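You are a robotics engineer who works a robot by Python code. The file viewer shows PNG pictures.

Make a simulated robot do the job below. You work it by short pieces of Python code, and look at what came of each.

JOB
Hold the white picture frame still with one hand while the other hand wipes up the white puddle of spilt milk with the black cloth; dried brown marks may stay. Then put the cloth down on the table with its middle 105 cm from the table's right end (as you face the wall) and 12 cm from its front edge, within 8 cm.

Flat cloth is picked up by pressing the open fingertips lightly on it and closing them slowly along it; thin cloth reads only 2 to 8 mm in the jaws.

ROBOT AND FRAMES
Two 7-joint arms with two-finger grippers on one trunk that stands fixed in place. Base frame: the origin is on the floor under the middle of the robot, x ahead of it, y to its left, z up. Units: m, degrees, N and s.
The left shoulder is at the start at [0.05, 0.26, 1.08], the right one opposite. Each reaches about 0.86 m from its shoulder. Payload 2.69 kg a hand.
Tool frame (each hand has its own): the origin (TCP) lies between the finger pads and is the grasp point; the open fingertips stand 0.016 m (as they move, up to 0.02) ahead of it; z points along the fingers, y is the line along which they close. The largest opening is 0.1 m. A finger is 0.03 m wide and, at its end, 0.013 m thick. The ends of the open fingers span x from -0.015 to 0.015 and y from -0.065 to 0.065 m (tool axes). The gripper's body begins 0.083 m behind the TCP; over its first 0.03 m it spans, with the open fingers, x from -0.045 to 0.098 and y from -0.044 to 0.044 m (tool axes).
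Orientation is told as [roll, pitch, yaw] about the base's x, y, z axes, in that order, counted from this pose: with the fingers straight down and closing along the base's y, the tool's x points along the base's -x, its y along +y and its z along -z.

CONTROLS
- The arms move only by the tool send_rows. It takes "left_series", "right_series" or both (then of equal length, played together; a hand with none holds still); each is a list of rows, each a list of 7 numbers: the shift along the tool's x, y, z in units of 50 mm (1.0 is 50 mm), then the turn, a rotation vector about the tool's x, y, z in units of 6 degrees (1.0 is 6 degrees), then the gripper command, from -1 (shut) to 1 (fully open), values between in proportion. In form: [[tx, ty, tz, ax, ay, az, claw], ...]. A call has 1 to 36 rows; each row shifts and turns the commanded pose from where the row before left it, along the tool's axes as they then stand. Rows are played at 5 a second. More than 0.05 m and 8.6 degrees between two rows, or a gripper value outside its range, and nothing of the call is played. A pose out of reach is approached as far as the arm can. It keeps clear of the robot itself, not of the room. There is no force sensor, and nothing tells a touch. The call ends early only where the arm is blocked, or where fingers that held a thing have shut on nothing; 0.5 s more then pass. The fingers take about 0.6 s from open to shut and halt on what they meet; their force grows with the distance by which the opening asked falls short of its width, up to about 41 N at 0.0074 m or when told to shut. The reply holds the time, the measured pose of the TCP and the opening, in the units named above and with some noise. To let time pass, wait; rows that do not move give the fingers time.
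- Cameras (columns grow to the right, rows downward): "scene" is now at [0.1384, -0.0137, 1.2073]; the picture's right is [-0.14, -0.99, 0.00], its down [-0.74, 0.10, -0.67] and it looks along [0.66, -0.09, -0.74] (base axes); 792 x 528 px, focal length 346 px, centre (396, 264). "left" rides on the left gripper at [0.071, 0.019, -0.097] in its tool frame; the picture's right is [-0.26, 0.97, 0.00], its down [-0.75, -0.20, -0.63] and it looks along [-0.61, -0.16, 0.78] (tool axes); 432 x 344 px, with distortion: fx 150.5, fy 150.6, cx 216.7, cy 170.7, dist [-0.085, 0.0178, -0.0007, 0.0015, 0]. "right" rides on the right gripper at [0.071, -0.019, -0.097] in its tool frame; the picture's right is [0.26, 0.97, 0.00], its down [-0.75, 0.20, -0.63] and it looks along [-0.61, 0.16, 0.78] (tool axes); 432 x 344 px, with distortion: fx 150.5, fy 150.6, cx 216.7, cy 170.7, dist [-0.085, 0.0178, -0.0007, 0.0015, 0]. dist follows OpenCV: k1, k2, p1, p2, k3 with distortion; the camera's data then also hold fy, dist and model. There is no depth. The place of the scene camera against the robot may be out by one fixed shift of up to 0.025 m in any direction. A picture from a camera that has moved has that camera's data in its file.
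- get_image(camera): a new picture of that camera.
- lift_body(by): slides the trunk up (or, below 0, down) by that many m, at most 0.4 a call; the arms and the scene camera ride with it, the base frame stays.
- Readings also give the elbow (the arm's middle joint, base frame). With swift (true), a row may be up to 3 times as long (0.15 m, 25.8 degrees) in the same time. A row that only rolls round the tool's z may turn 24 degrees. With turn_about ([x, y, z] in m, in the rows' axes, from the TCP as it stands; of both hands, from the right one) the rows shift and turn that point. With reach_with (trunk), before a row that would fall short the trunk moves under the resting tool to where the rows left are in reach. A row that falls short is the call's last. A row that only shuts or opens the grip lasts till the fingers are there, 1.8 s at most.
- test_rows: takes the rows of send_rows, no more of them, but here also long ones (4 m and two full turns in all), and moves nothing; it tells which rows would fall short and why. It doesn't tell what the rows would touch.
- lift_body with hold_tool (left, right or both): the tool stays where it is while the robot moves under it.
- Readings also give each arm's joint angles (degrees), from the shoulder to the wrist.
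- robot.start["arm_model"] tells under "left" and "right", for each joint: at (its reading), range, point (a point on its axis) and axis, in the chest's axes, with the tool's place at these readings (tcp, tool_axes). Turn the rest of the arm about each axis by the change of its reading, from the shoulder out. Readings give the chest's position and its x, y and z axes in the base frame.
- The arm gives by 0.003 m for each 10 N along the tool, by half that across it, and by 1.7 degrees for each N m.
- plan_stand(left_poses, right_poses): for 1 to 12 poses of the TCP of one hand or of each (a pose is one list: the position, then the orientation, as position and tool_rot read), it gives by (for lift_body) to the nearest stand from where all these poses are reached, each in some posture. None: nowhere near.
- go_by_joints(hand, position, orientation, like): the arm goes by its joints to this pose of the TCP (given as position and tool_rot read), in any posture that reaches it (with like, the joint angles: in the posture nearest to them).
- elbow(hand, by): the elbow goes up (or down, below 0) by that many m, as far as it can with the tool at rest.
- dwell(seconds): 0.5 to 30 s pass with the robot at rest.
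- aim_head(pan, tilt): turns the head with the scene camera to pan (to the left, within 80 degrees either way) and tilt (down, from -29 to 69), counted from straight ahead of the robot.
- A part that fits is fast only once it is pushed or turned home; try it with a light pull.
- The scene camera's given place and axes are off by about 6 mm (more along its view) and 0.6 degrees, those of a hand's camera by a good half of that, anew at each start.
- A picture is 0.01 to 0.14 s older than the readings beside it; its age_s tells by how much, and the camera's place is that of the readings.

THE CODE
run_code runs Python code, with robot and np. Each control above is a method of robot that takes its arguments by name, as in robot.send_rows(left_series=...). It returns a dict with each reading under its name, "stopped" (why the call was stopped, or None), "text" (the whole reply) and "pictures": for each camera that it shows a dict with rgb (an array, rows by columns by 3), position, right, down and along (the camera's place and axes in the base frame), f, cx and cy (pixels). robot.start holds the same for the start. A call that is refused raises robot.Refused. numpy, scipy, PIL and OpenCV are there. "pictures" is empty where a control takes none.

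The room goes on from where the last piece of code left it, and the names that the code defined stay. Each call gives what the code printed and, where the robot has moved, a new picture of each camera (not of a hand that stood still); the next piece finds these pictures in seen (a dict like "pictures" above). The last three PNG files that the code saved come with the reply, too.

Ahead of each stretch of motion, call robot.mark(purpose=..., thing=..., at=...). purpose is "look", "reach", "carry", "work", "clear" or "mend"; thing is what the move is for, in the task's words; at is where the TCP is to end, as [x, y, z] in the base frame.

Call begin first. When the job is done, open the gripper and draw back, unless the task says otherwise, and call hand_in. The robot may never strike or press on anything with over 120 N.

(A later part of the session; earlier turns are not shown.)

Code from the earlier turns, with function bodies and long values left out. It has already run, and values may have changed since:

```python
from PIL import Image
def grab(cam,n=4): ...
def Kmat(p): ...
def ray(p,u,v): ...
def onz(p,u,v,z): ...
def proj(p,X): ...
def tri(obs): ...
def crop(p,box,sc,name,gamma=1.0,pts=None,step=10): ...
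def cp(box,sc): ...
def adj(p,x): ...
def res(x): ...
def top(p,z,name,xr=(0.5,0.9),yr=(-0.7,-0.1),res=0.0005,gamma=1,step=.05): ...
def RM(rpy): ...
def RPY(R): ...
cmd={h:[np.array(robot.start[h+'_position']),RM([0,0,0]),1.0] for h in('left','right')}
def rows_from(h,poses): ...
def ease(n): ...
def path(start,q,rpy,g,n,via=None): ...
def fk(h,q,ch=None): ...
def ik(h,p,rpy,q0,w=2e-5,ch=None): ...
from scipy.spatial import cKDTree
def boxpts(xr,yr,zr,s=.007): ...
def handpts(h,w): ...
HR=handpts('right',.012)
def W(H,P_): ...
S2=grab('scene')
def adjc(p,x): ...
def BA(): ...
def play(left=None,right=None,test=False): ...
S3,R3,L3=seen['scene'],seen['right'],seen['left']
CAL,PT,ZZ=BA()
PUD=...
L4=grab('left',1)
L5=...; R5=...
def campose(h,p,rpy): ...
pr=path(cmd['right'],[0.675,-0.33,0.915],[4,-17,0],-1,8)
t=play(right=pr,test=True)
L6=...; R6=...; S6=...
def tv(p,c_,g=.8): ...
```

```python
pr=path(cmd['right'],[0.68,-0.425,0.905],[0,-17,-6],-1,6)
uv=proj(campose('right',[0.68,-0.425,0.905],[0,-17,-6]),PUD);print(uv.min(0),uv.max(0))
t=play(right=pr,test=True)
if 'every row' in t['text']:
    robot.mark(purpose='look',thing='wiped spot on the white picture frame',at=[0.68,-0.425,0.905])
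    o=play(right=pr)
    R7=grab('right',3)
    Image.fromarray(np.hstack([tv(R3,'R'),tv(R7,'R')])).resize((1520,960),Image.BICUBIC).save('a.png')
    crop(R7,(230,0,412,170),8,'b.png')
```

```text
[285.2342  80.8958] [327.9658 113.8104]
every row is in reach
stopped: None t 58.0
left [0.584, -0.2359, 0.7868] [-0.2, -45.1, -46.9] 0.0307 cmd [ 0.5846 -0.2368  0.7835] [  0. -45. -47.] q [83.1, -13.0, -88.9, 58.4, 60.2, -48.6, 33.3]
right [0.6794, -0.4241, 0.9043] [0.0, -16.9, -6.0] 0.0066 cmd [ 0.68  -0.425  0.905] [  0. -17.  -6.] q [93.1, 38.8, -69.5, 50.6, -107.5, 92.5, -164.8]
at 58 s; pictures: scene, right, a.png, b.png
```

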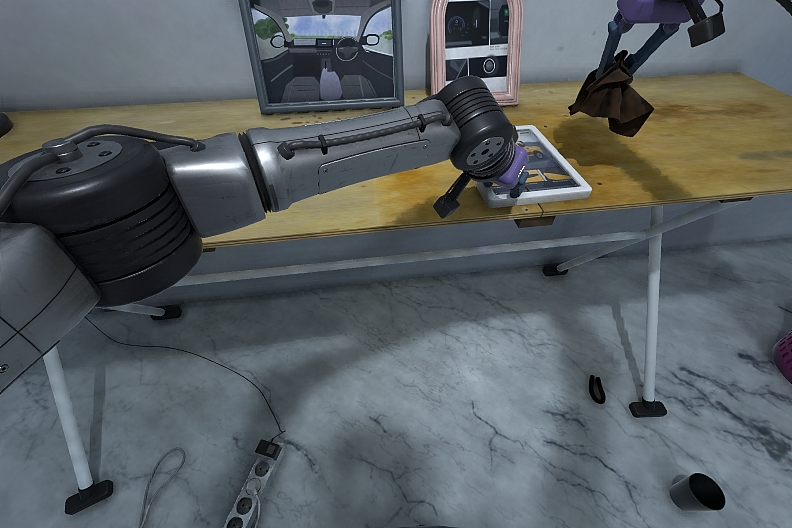

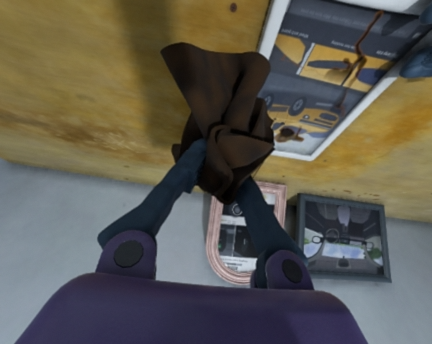

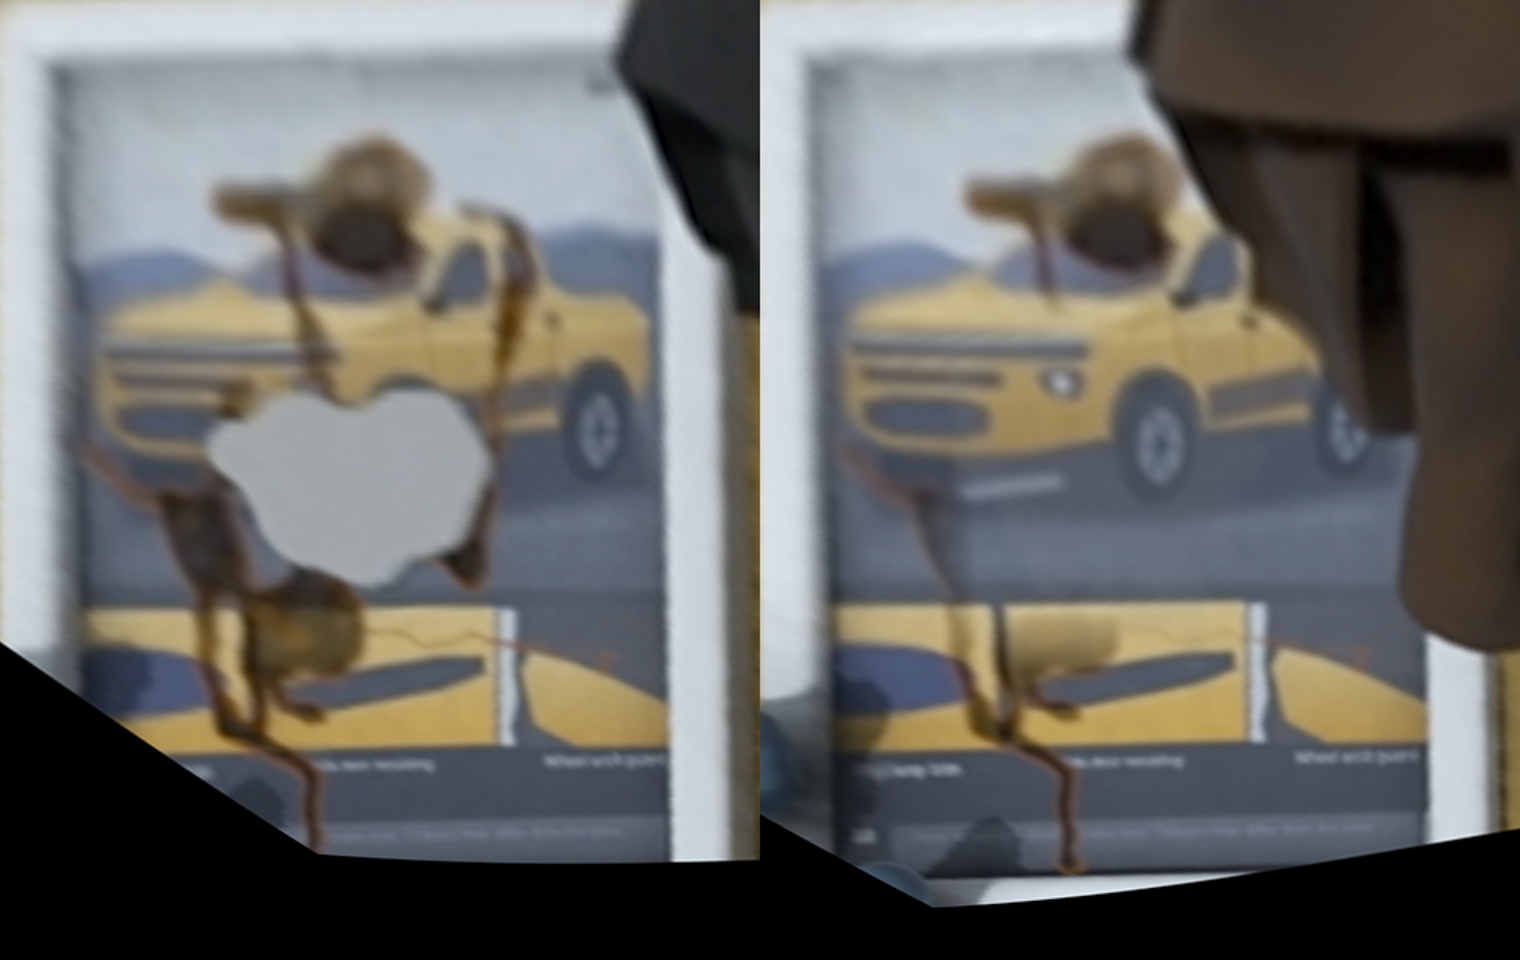

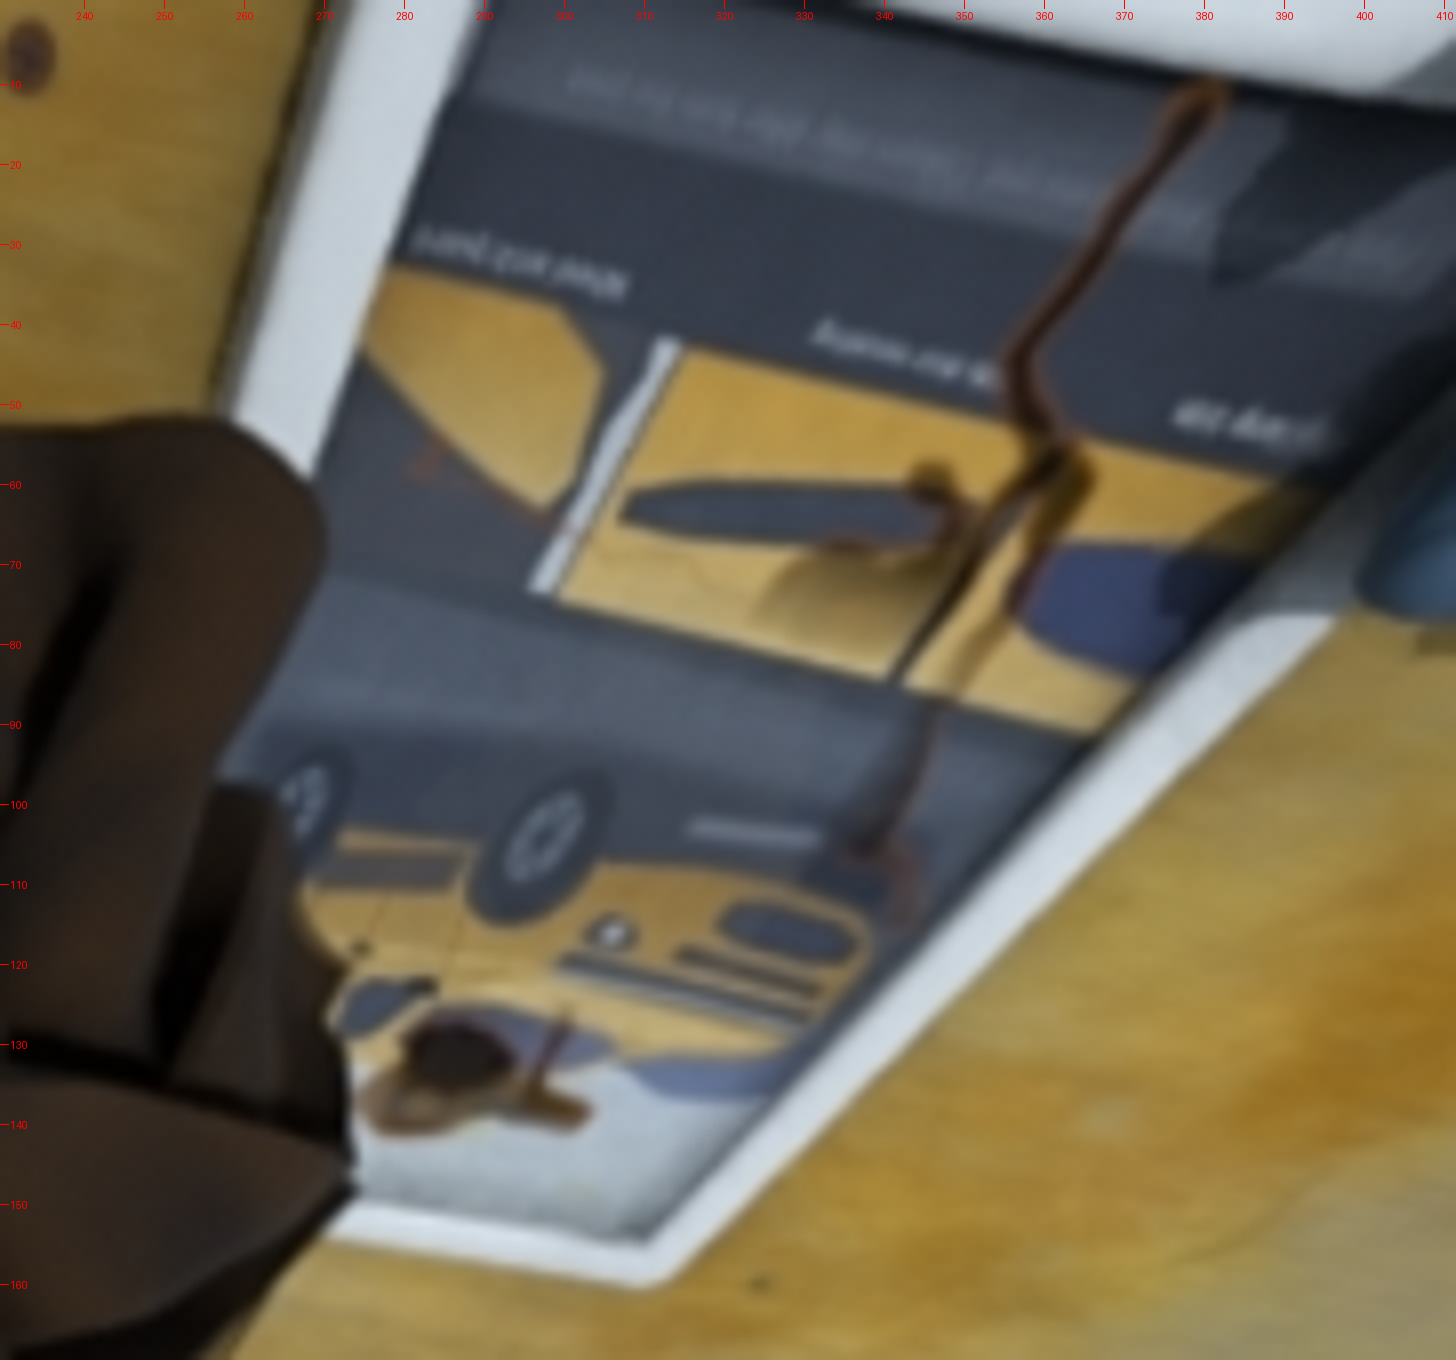

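```python
pl=path(cmd['left'],[0.46,0.20,0.94],[0,-25,-15],1.0,18,via=[[0.575,-0.228,0.92]])
for i,p_ in enumerate(pl): p_[2]=float(np.interp(i,[4,13],[-.4,1]))
pr=[list(cmd['right'])]*4+path(cmd['right'],[0.664,-0.055,0.782],[0,-17,10],-1,21,via=[[0.672,-0.13,0.93],[0.664,-0.055,0.92]])
HLo=handpts('left',.1)
print([round(cKDTree(HLo@a[1].T+a[0]).query(HR@b[1].T+b[0])[0].min(),2) for a,b in zip(pl+[pl[-1]]*7,pr)])
print(np.array([p_[0] for p_ in pr[8:]]))
print(np.linalg.norm(np.array(rows_from('left',pl))[:,:3],axis=1).max(),np.linalg.norm(np.array(rows_from('right',pr))[:,:3],axis=1).max())
t=play(pl,pr,test=True)
```

```text
[np.float64(0.18), np.float64(0.17), np.float64(0.17), np.float64(0.17), np.float64(0.16), np.float64(0.16), np.float64(0.15), np.float64(0.14), np.float64(0.13), np.float64(0.13), np.float64(0.14), np.float64(0.15), np.float64(0.17), np.float64(0.18), np.float64(0.2), np.float64(0.21), np.float64(0.21), np.float64(0.21), np.float64(0.2), np.float64(0.2), np.float64(0.19), np.float64(0.19), np.float64(0.19), np.float64(0.19), np.float64(0.19)]
[[ 0.6766 -0.3115  0.9133]
 [ 0.6753 -0.2744  0.915 ]
 [ 0.6739 -0.2374  0.9158]
 [ 0.6725 -0.2022  0.9151]
 [ 0.671  -0.1701  0.9126]
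 [ 0.6697 -0.1419  0.9079]
 [ 0.6684 -0.118   0.9007]
 [ 0.6672 -0.0987  0.8911]
 [ 0.6663 -0.0837  0.8791]
 [ 0.6655 -0.0727  0.8651]
 [ 0.6649 -0.065   0.8497]
 [ 0.6645 -0.06    0.8336]
 [ 0.6642 -0.0572  0.818 ]
 [ 0.6641 -0.0557  0.8038]
 [ 0.664  -0.0551  0.7923]
 [ 0.664  -0.055   0.7847]
 [ 0.664  -0.055   0.782 ]]
0.9874809076184468 0.7433768196963665
every row is in reach
at 59 s; pictures: scene
```

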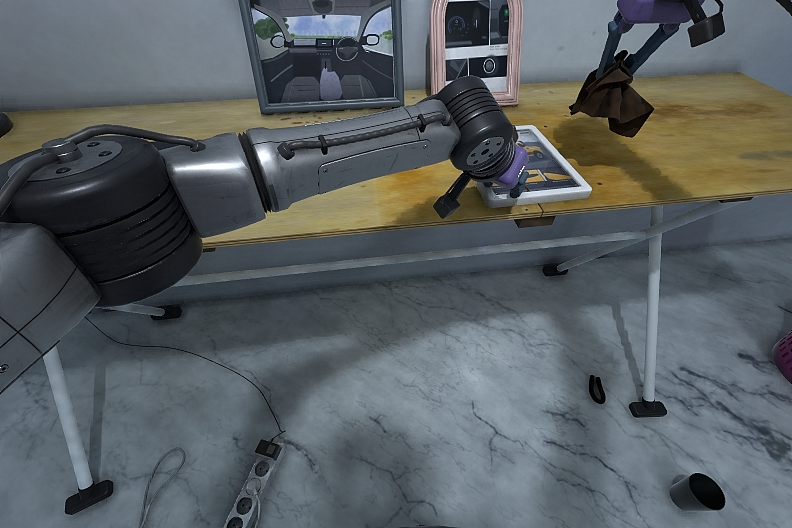

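```python
pl=path(cmd['left'],[0.46,0.20,0.94],[0,-25,-15],1.0,20,via=[[0.575,-0.228,0.92]])
for i,p_ in enumerate(pl): p_[2]=float(np.interp(i,[4,14],[-.4,1]))
pr=[list(cmd['right'])]*4+path(cmd['right'],[0.664,-0.055,0.781],[0,-17,10],-1,23,via=[[0.672,-0.13,0.93],[0.664,-0.055,0.92]])
t=play(pl,pr,test=True)
if 'every row' in t['text']:
    robot.mark(purpose='carry',thing='black cloth to its place on the table (the left hand lets go of the frame)',at=[0.664,-0.055,0.781])
    o=play(pl,pr)
    S8=grab('scene',1)
    top(adjc(S8,CAL['S']),.758,'a.png',xr=(.5,.85),yr=(-.42,.15))
```

```text
every row is in reach
stopped: None t 65.8
left [0.4603, 0.2002, 0.9399] [-0.1, -25.0, -15.2] 0.0999 cmd [0.46 0.2  0.94] [  0. -25. -15.] q [98.7, 51.3, -72.1, 120.0, 87.0, -93.7, 53.1]
right [0.6633, -0.054, 0.7815] [0.0, -17.0, 10.0] 0.0066 cmd [ 0.664 -0.055  0.781] [ -0. -17.  10.] q [81.6, 8.0, -73.9, 58.0, -115.4, 84.5, -142.4]
at 66 s; pictures: scene, right, left, a.png
```

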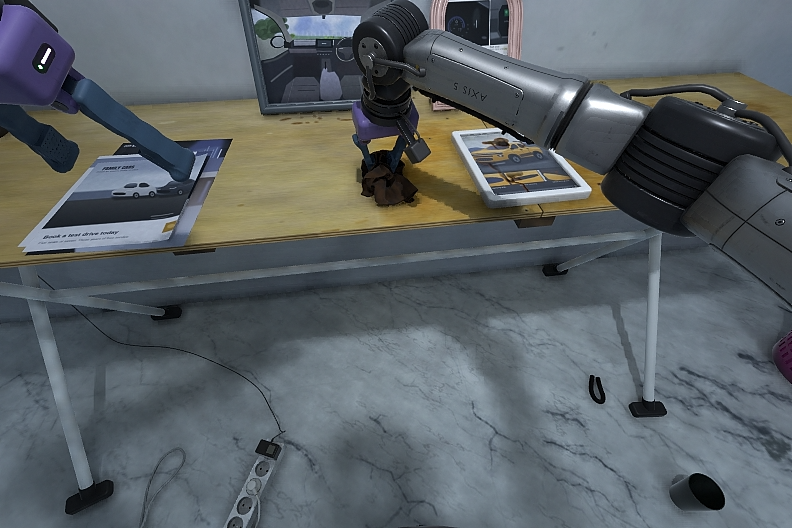

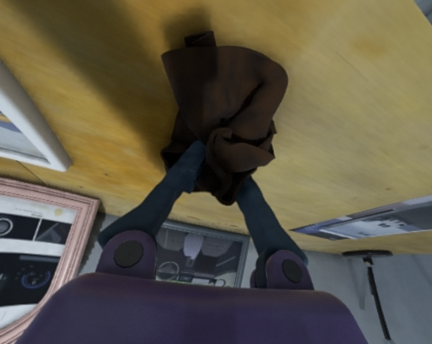

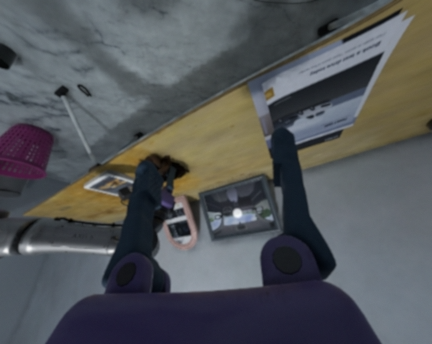

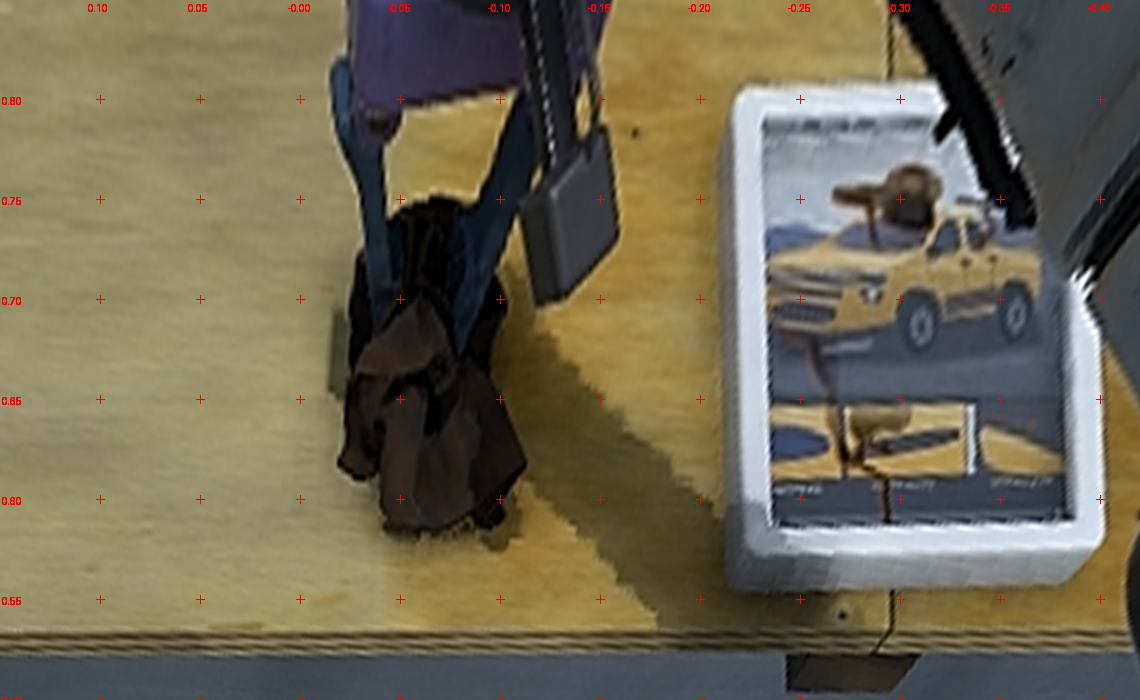

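```python
p0,Rr,_=cmd['right']
pr=[[p0+[0,0,.0008*(i+1)],Rr,g] for i,g in enumerate((-.5,0,.5,1,1))]
pr+=path(pr[-1],[0.52,-0.22,0.96],[0,-17,0],1,15,via=[[0.655,-0.056,0.94]])
t=play(right=pr,test=True)
if 'every row' in t['text']:
    robot.mark(purpose='clear',thing='black cloth',at=[0.52,-0.22,0.96])
    o=play(right=pr)
    S9=grab('scene',2);R9=grab('right',2)
    for p_,c_,n in((S9,'S','a.png'),(R9,'R','b.png')):
        a=top(adjc(p_,CAL[c_]),.763,n,xr=(.5,.85),yr=(-.42,.15))
        m=(a.astype(int).sum(2)<190);m[:,660:]=0;m[600:]=0;m[:100]=0;m[:,:200]=0
        ii,jj=np.nonzero(m);cx,cy=.85-ii.mean()*.0005,.15-jj.mean()*.0005
        print(c_,cx,cy,'from right end',cy+1.105,'from front',cx-.545)
    Image.fromarray(np.hstack([tv(S2,'S'),tv(S9,'S'),tv(R9,'R')])).save('c.png')
```

```text
every row is in reach
stopped: None t 71.3
left [0.4604, 0.2002, 0.9399] [-0.1, -25.0, -15.2] 0.0999 cmd [0.46 0.2  0.94] [  0. -25. -15.] q [98.8, 51.3, -72.1, 119.9, 87.1, -93.8, 53.1]
right [0.5195, -0.22, 0.9602] [0.2, -16.8, 0.2] 0.0996 cmd [ 0.52 -0.22  0.96] [  0. -17.  -0.] q [100.5, 42.6, -73.0, 100.3, -92.3, 103.0, -123.5]
S 0.6570921847736247 -0.0645914960051428 from right end 1.0404085039948572 from front 0.1120921847736247
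R 0.6875254095801718 -0.04250147272406446 from right end 1.0624985272759355 from front 0.1425254095801718
at 71 s; pictures: scene, right, a.png, b.png, c.png
```

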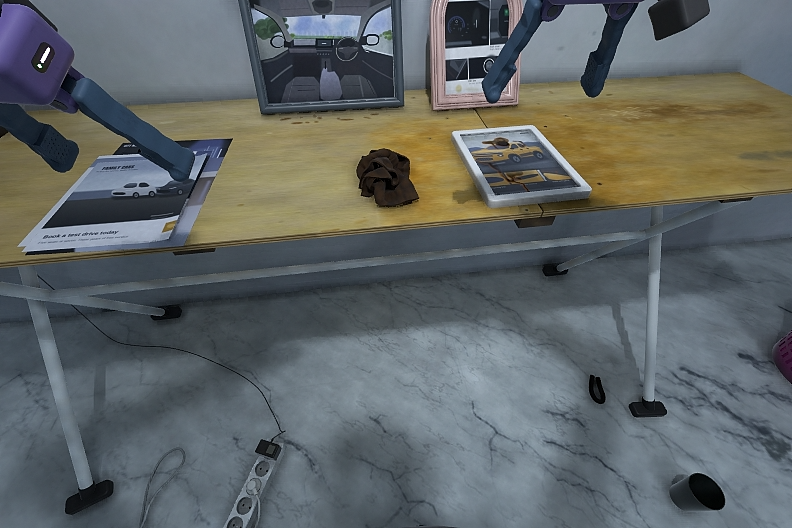

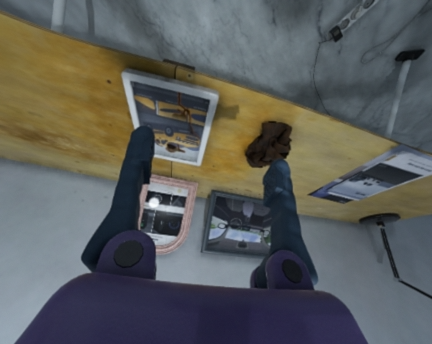

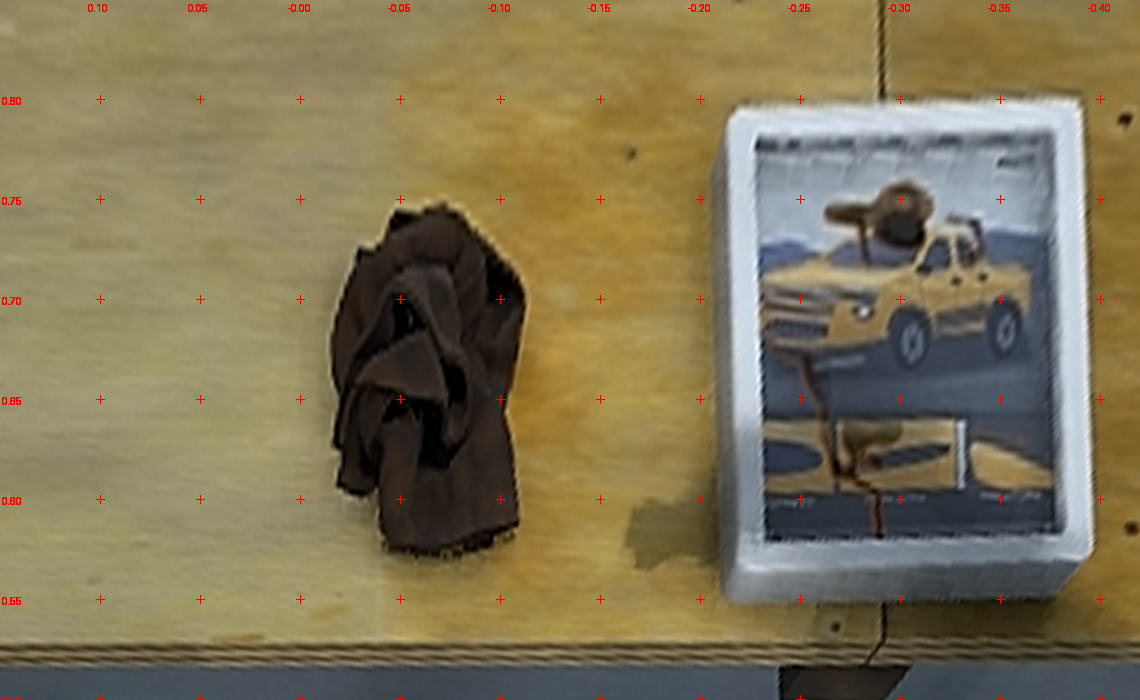

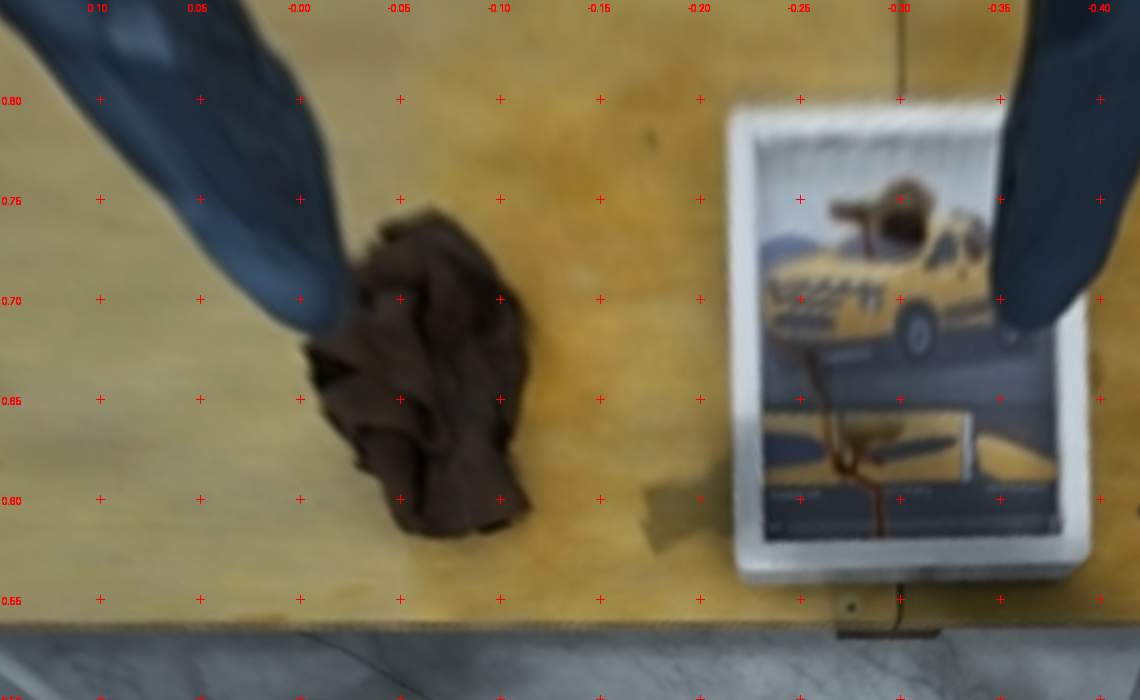

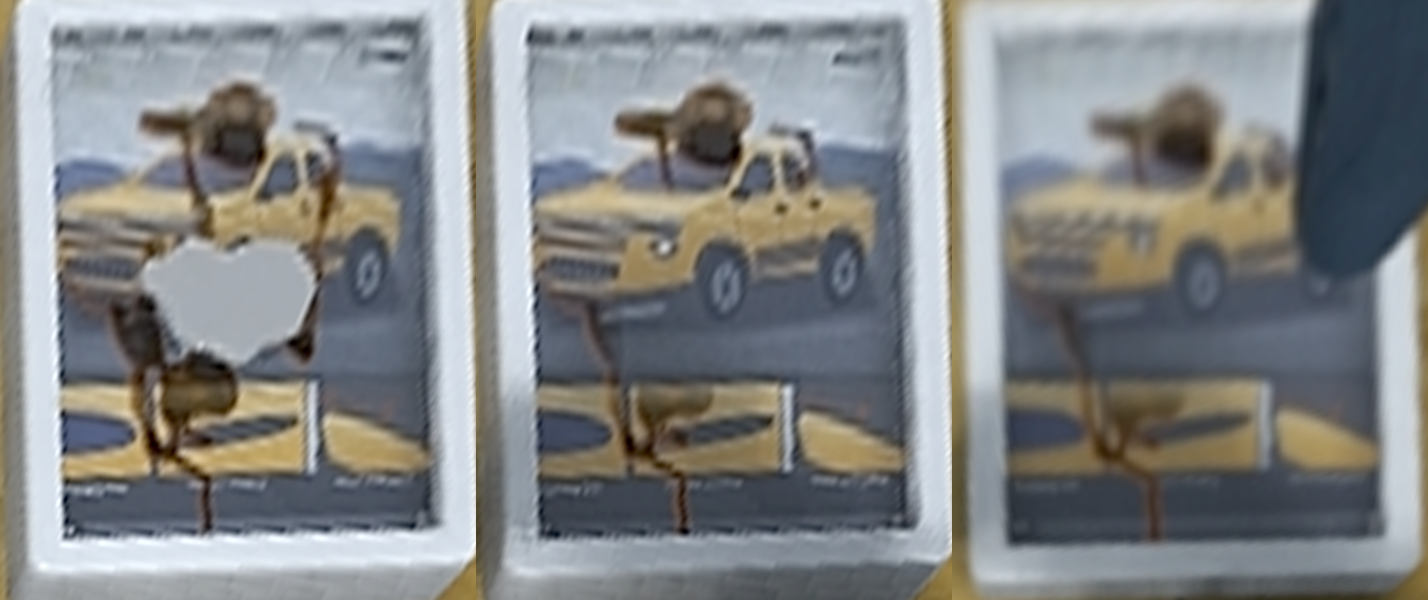

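Request:
hand_in()

```text
Handed in.
```

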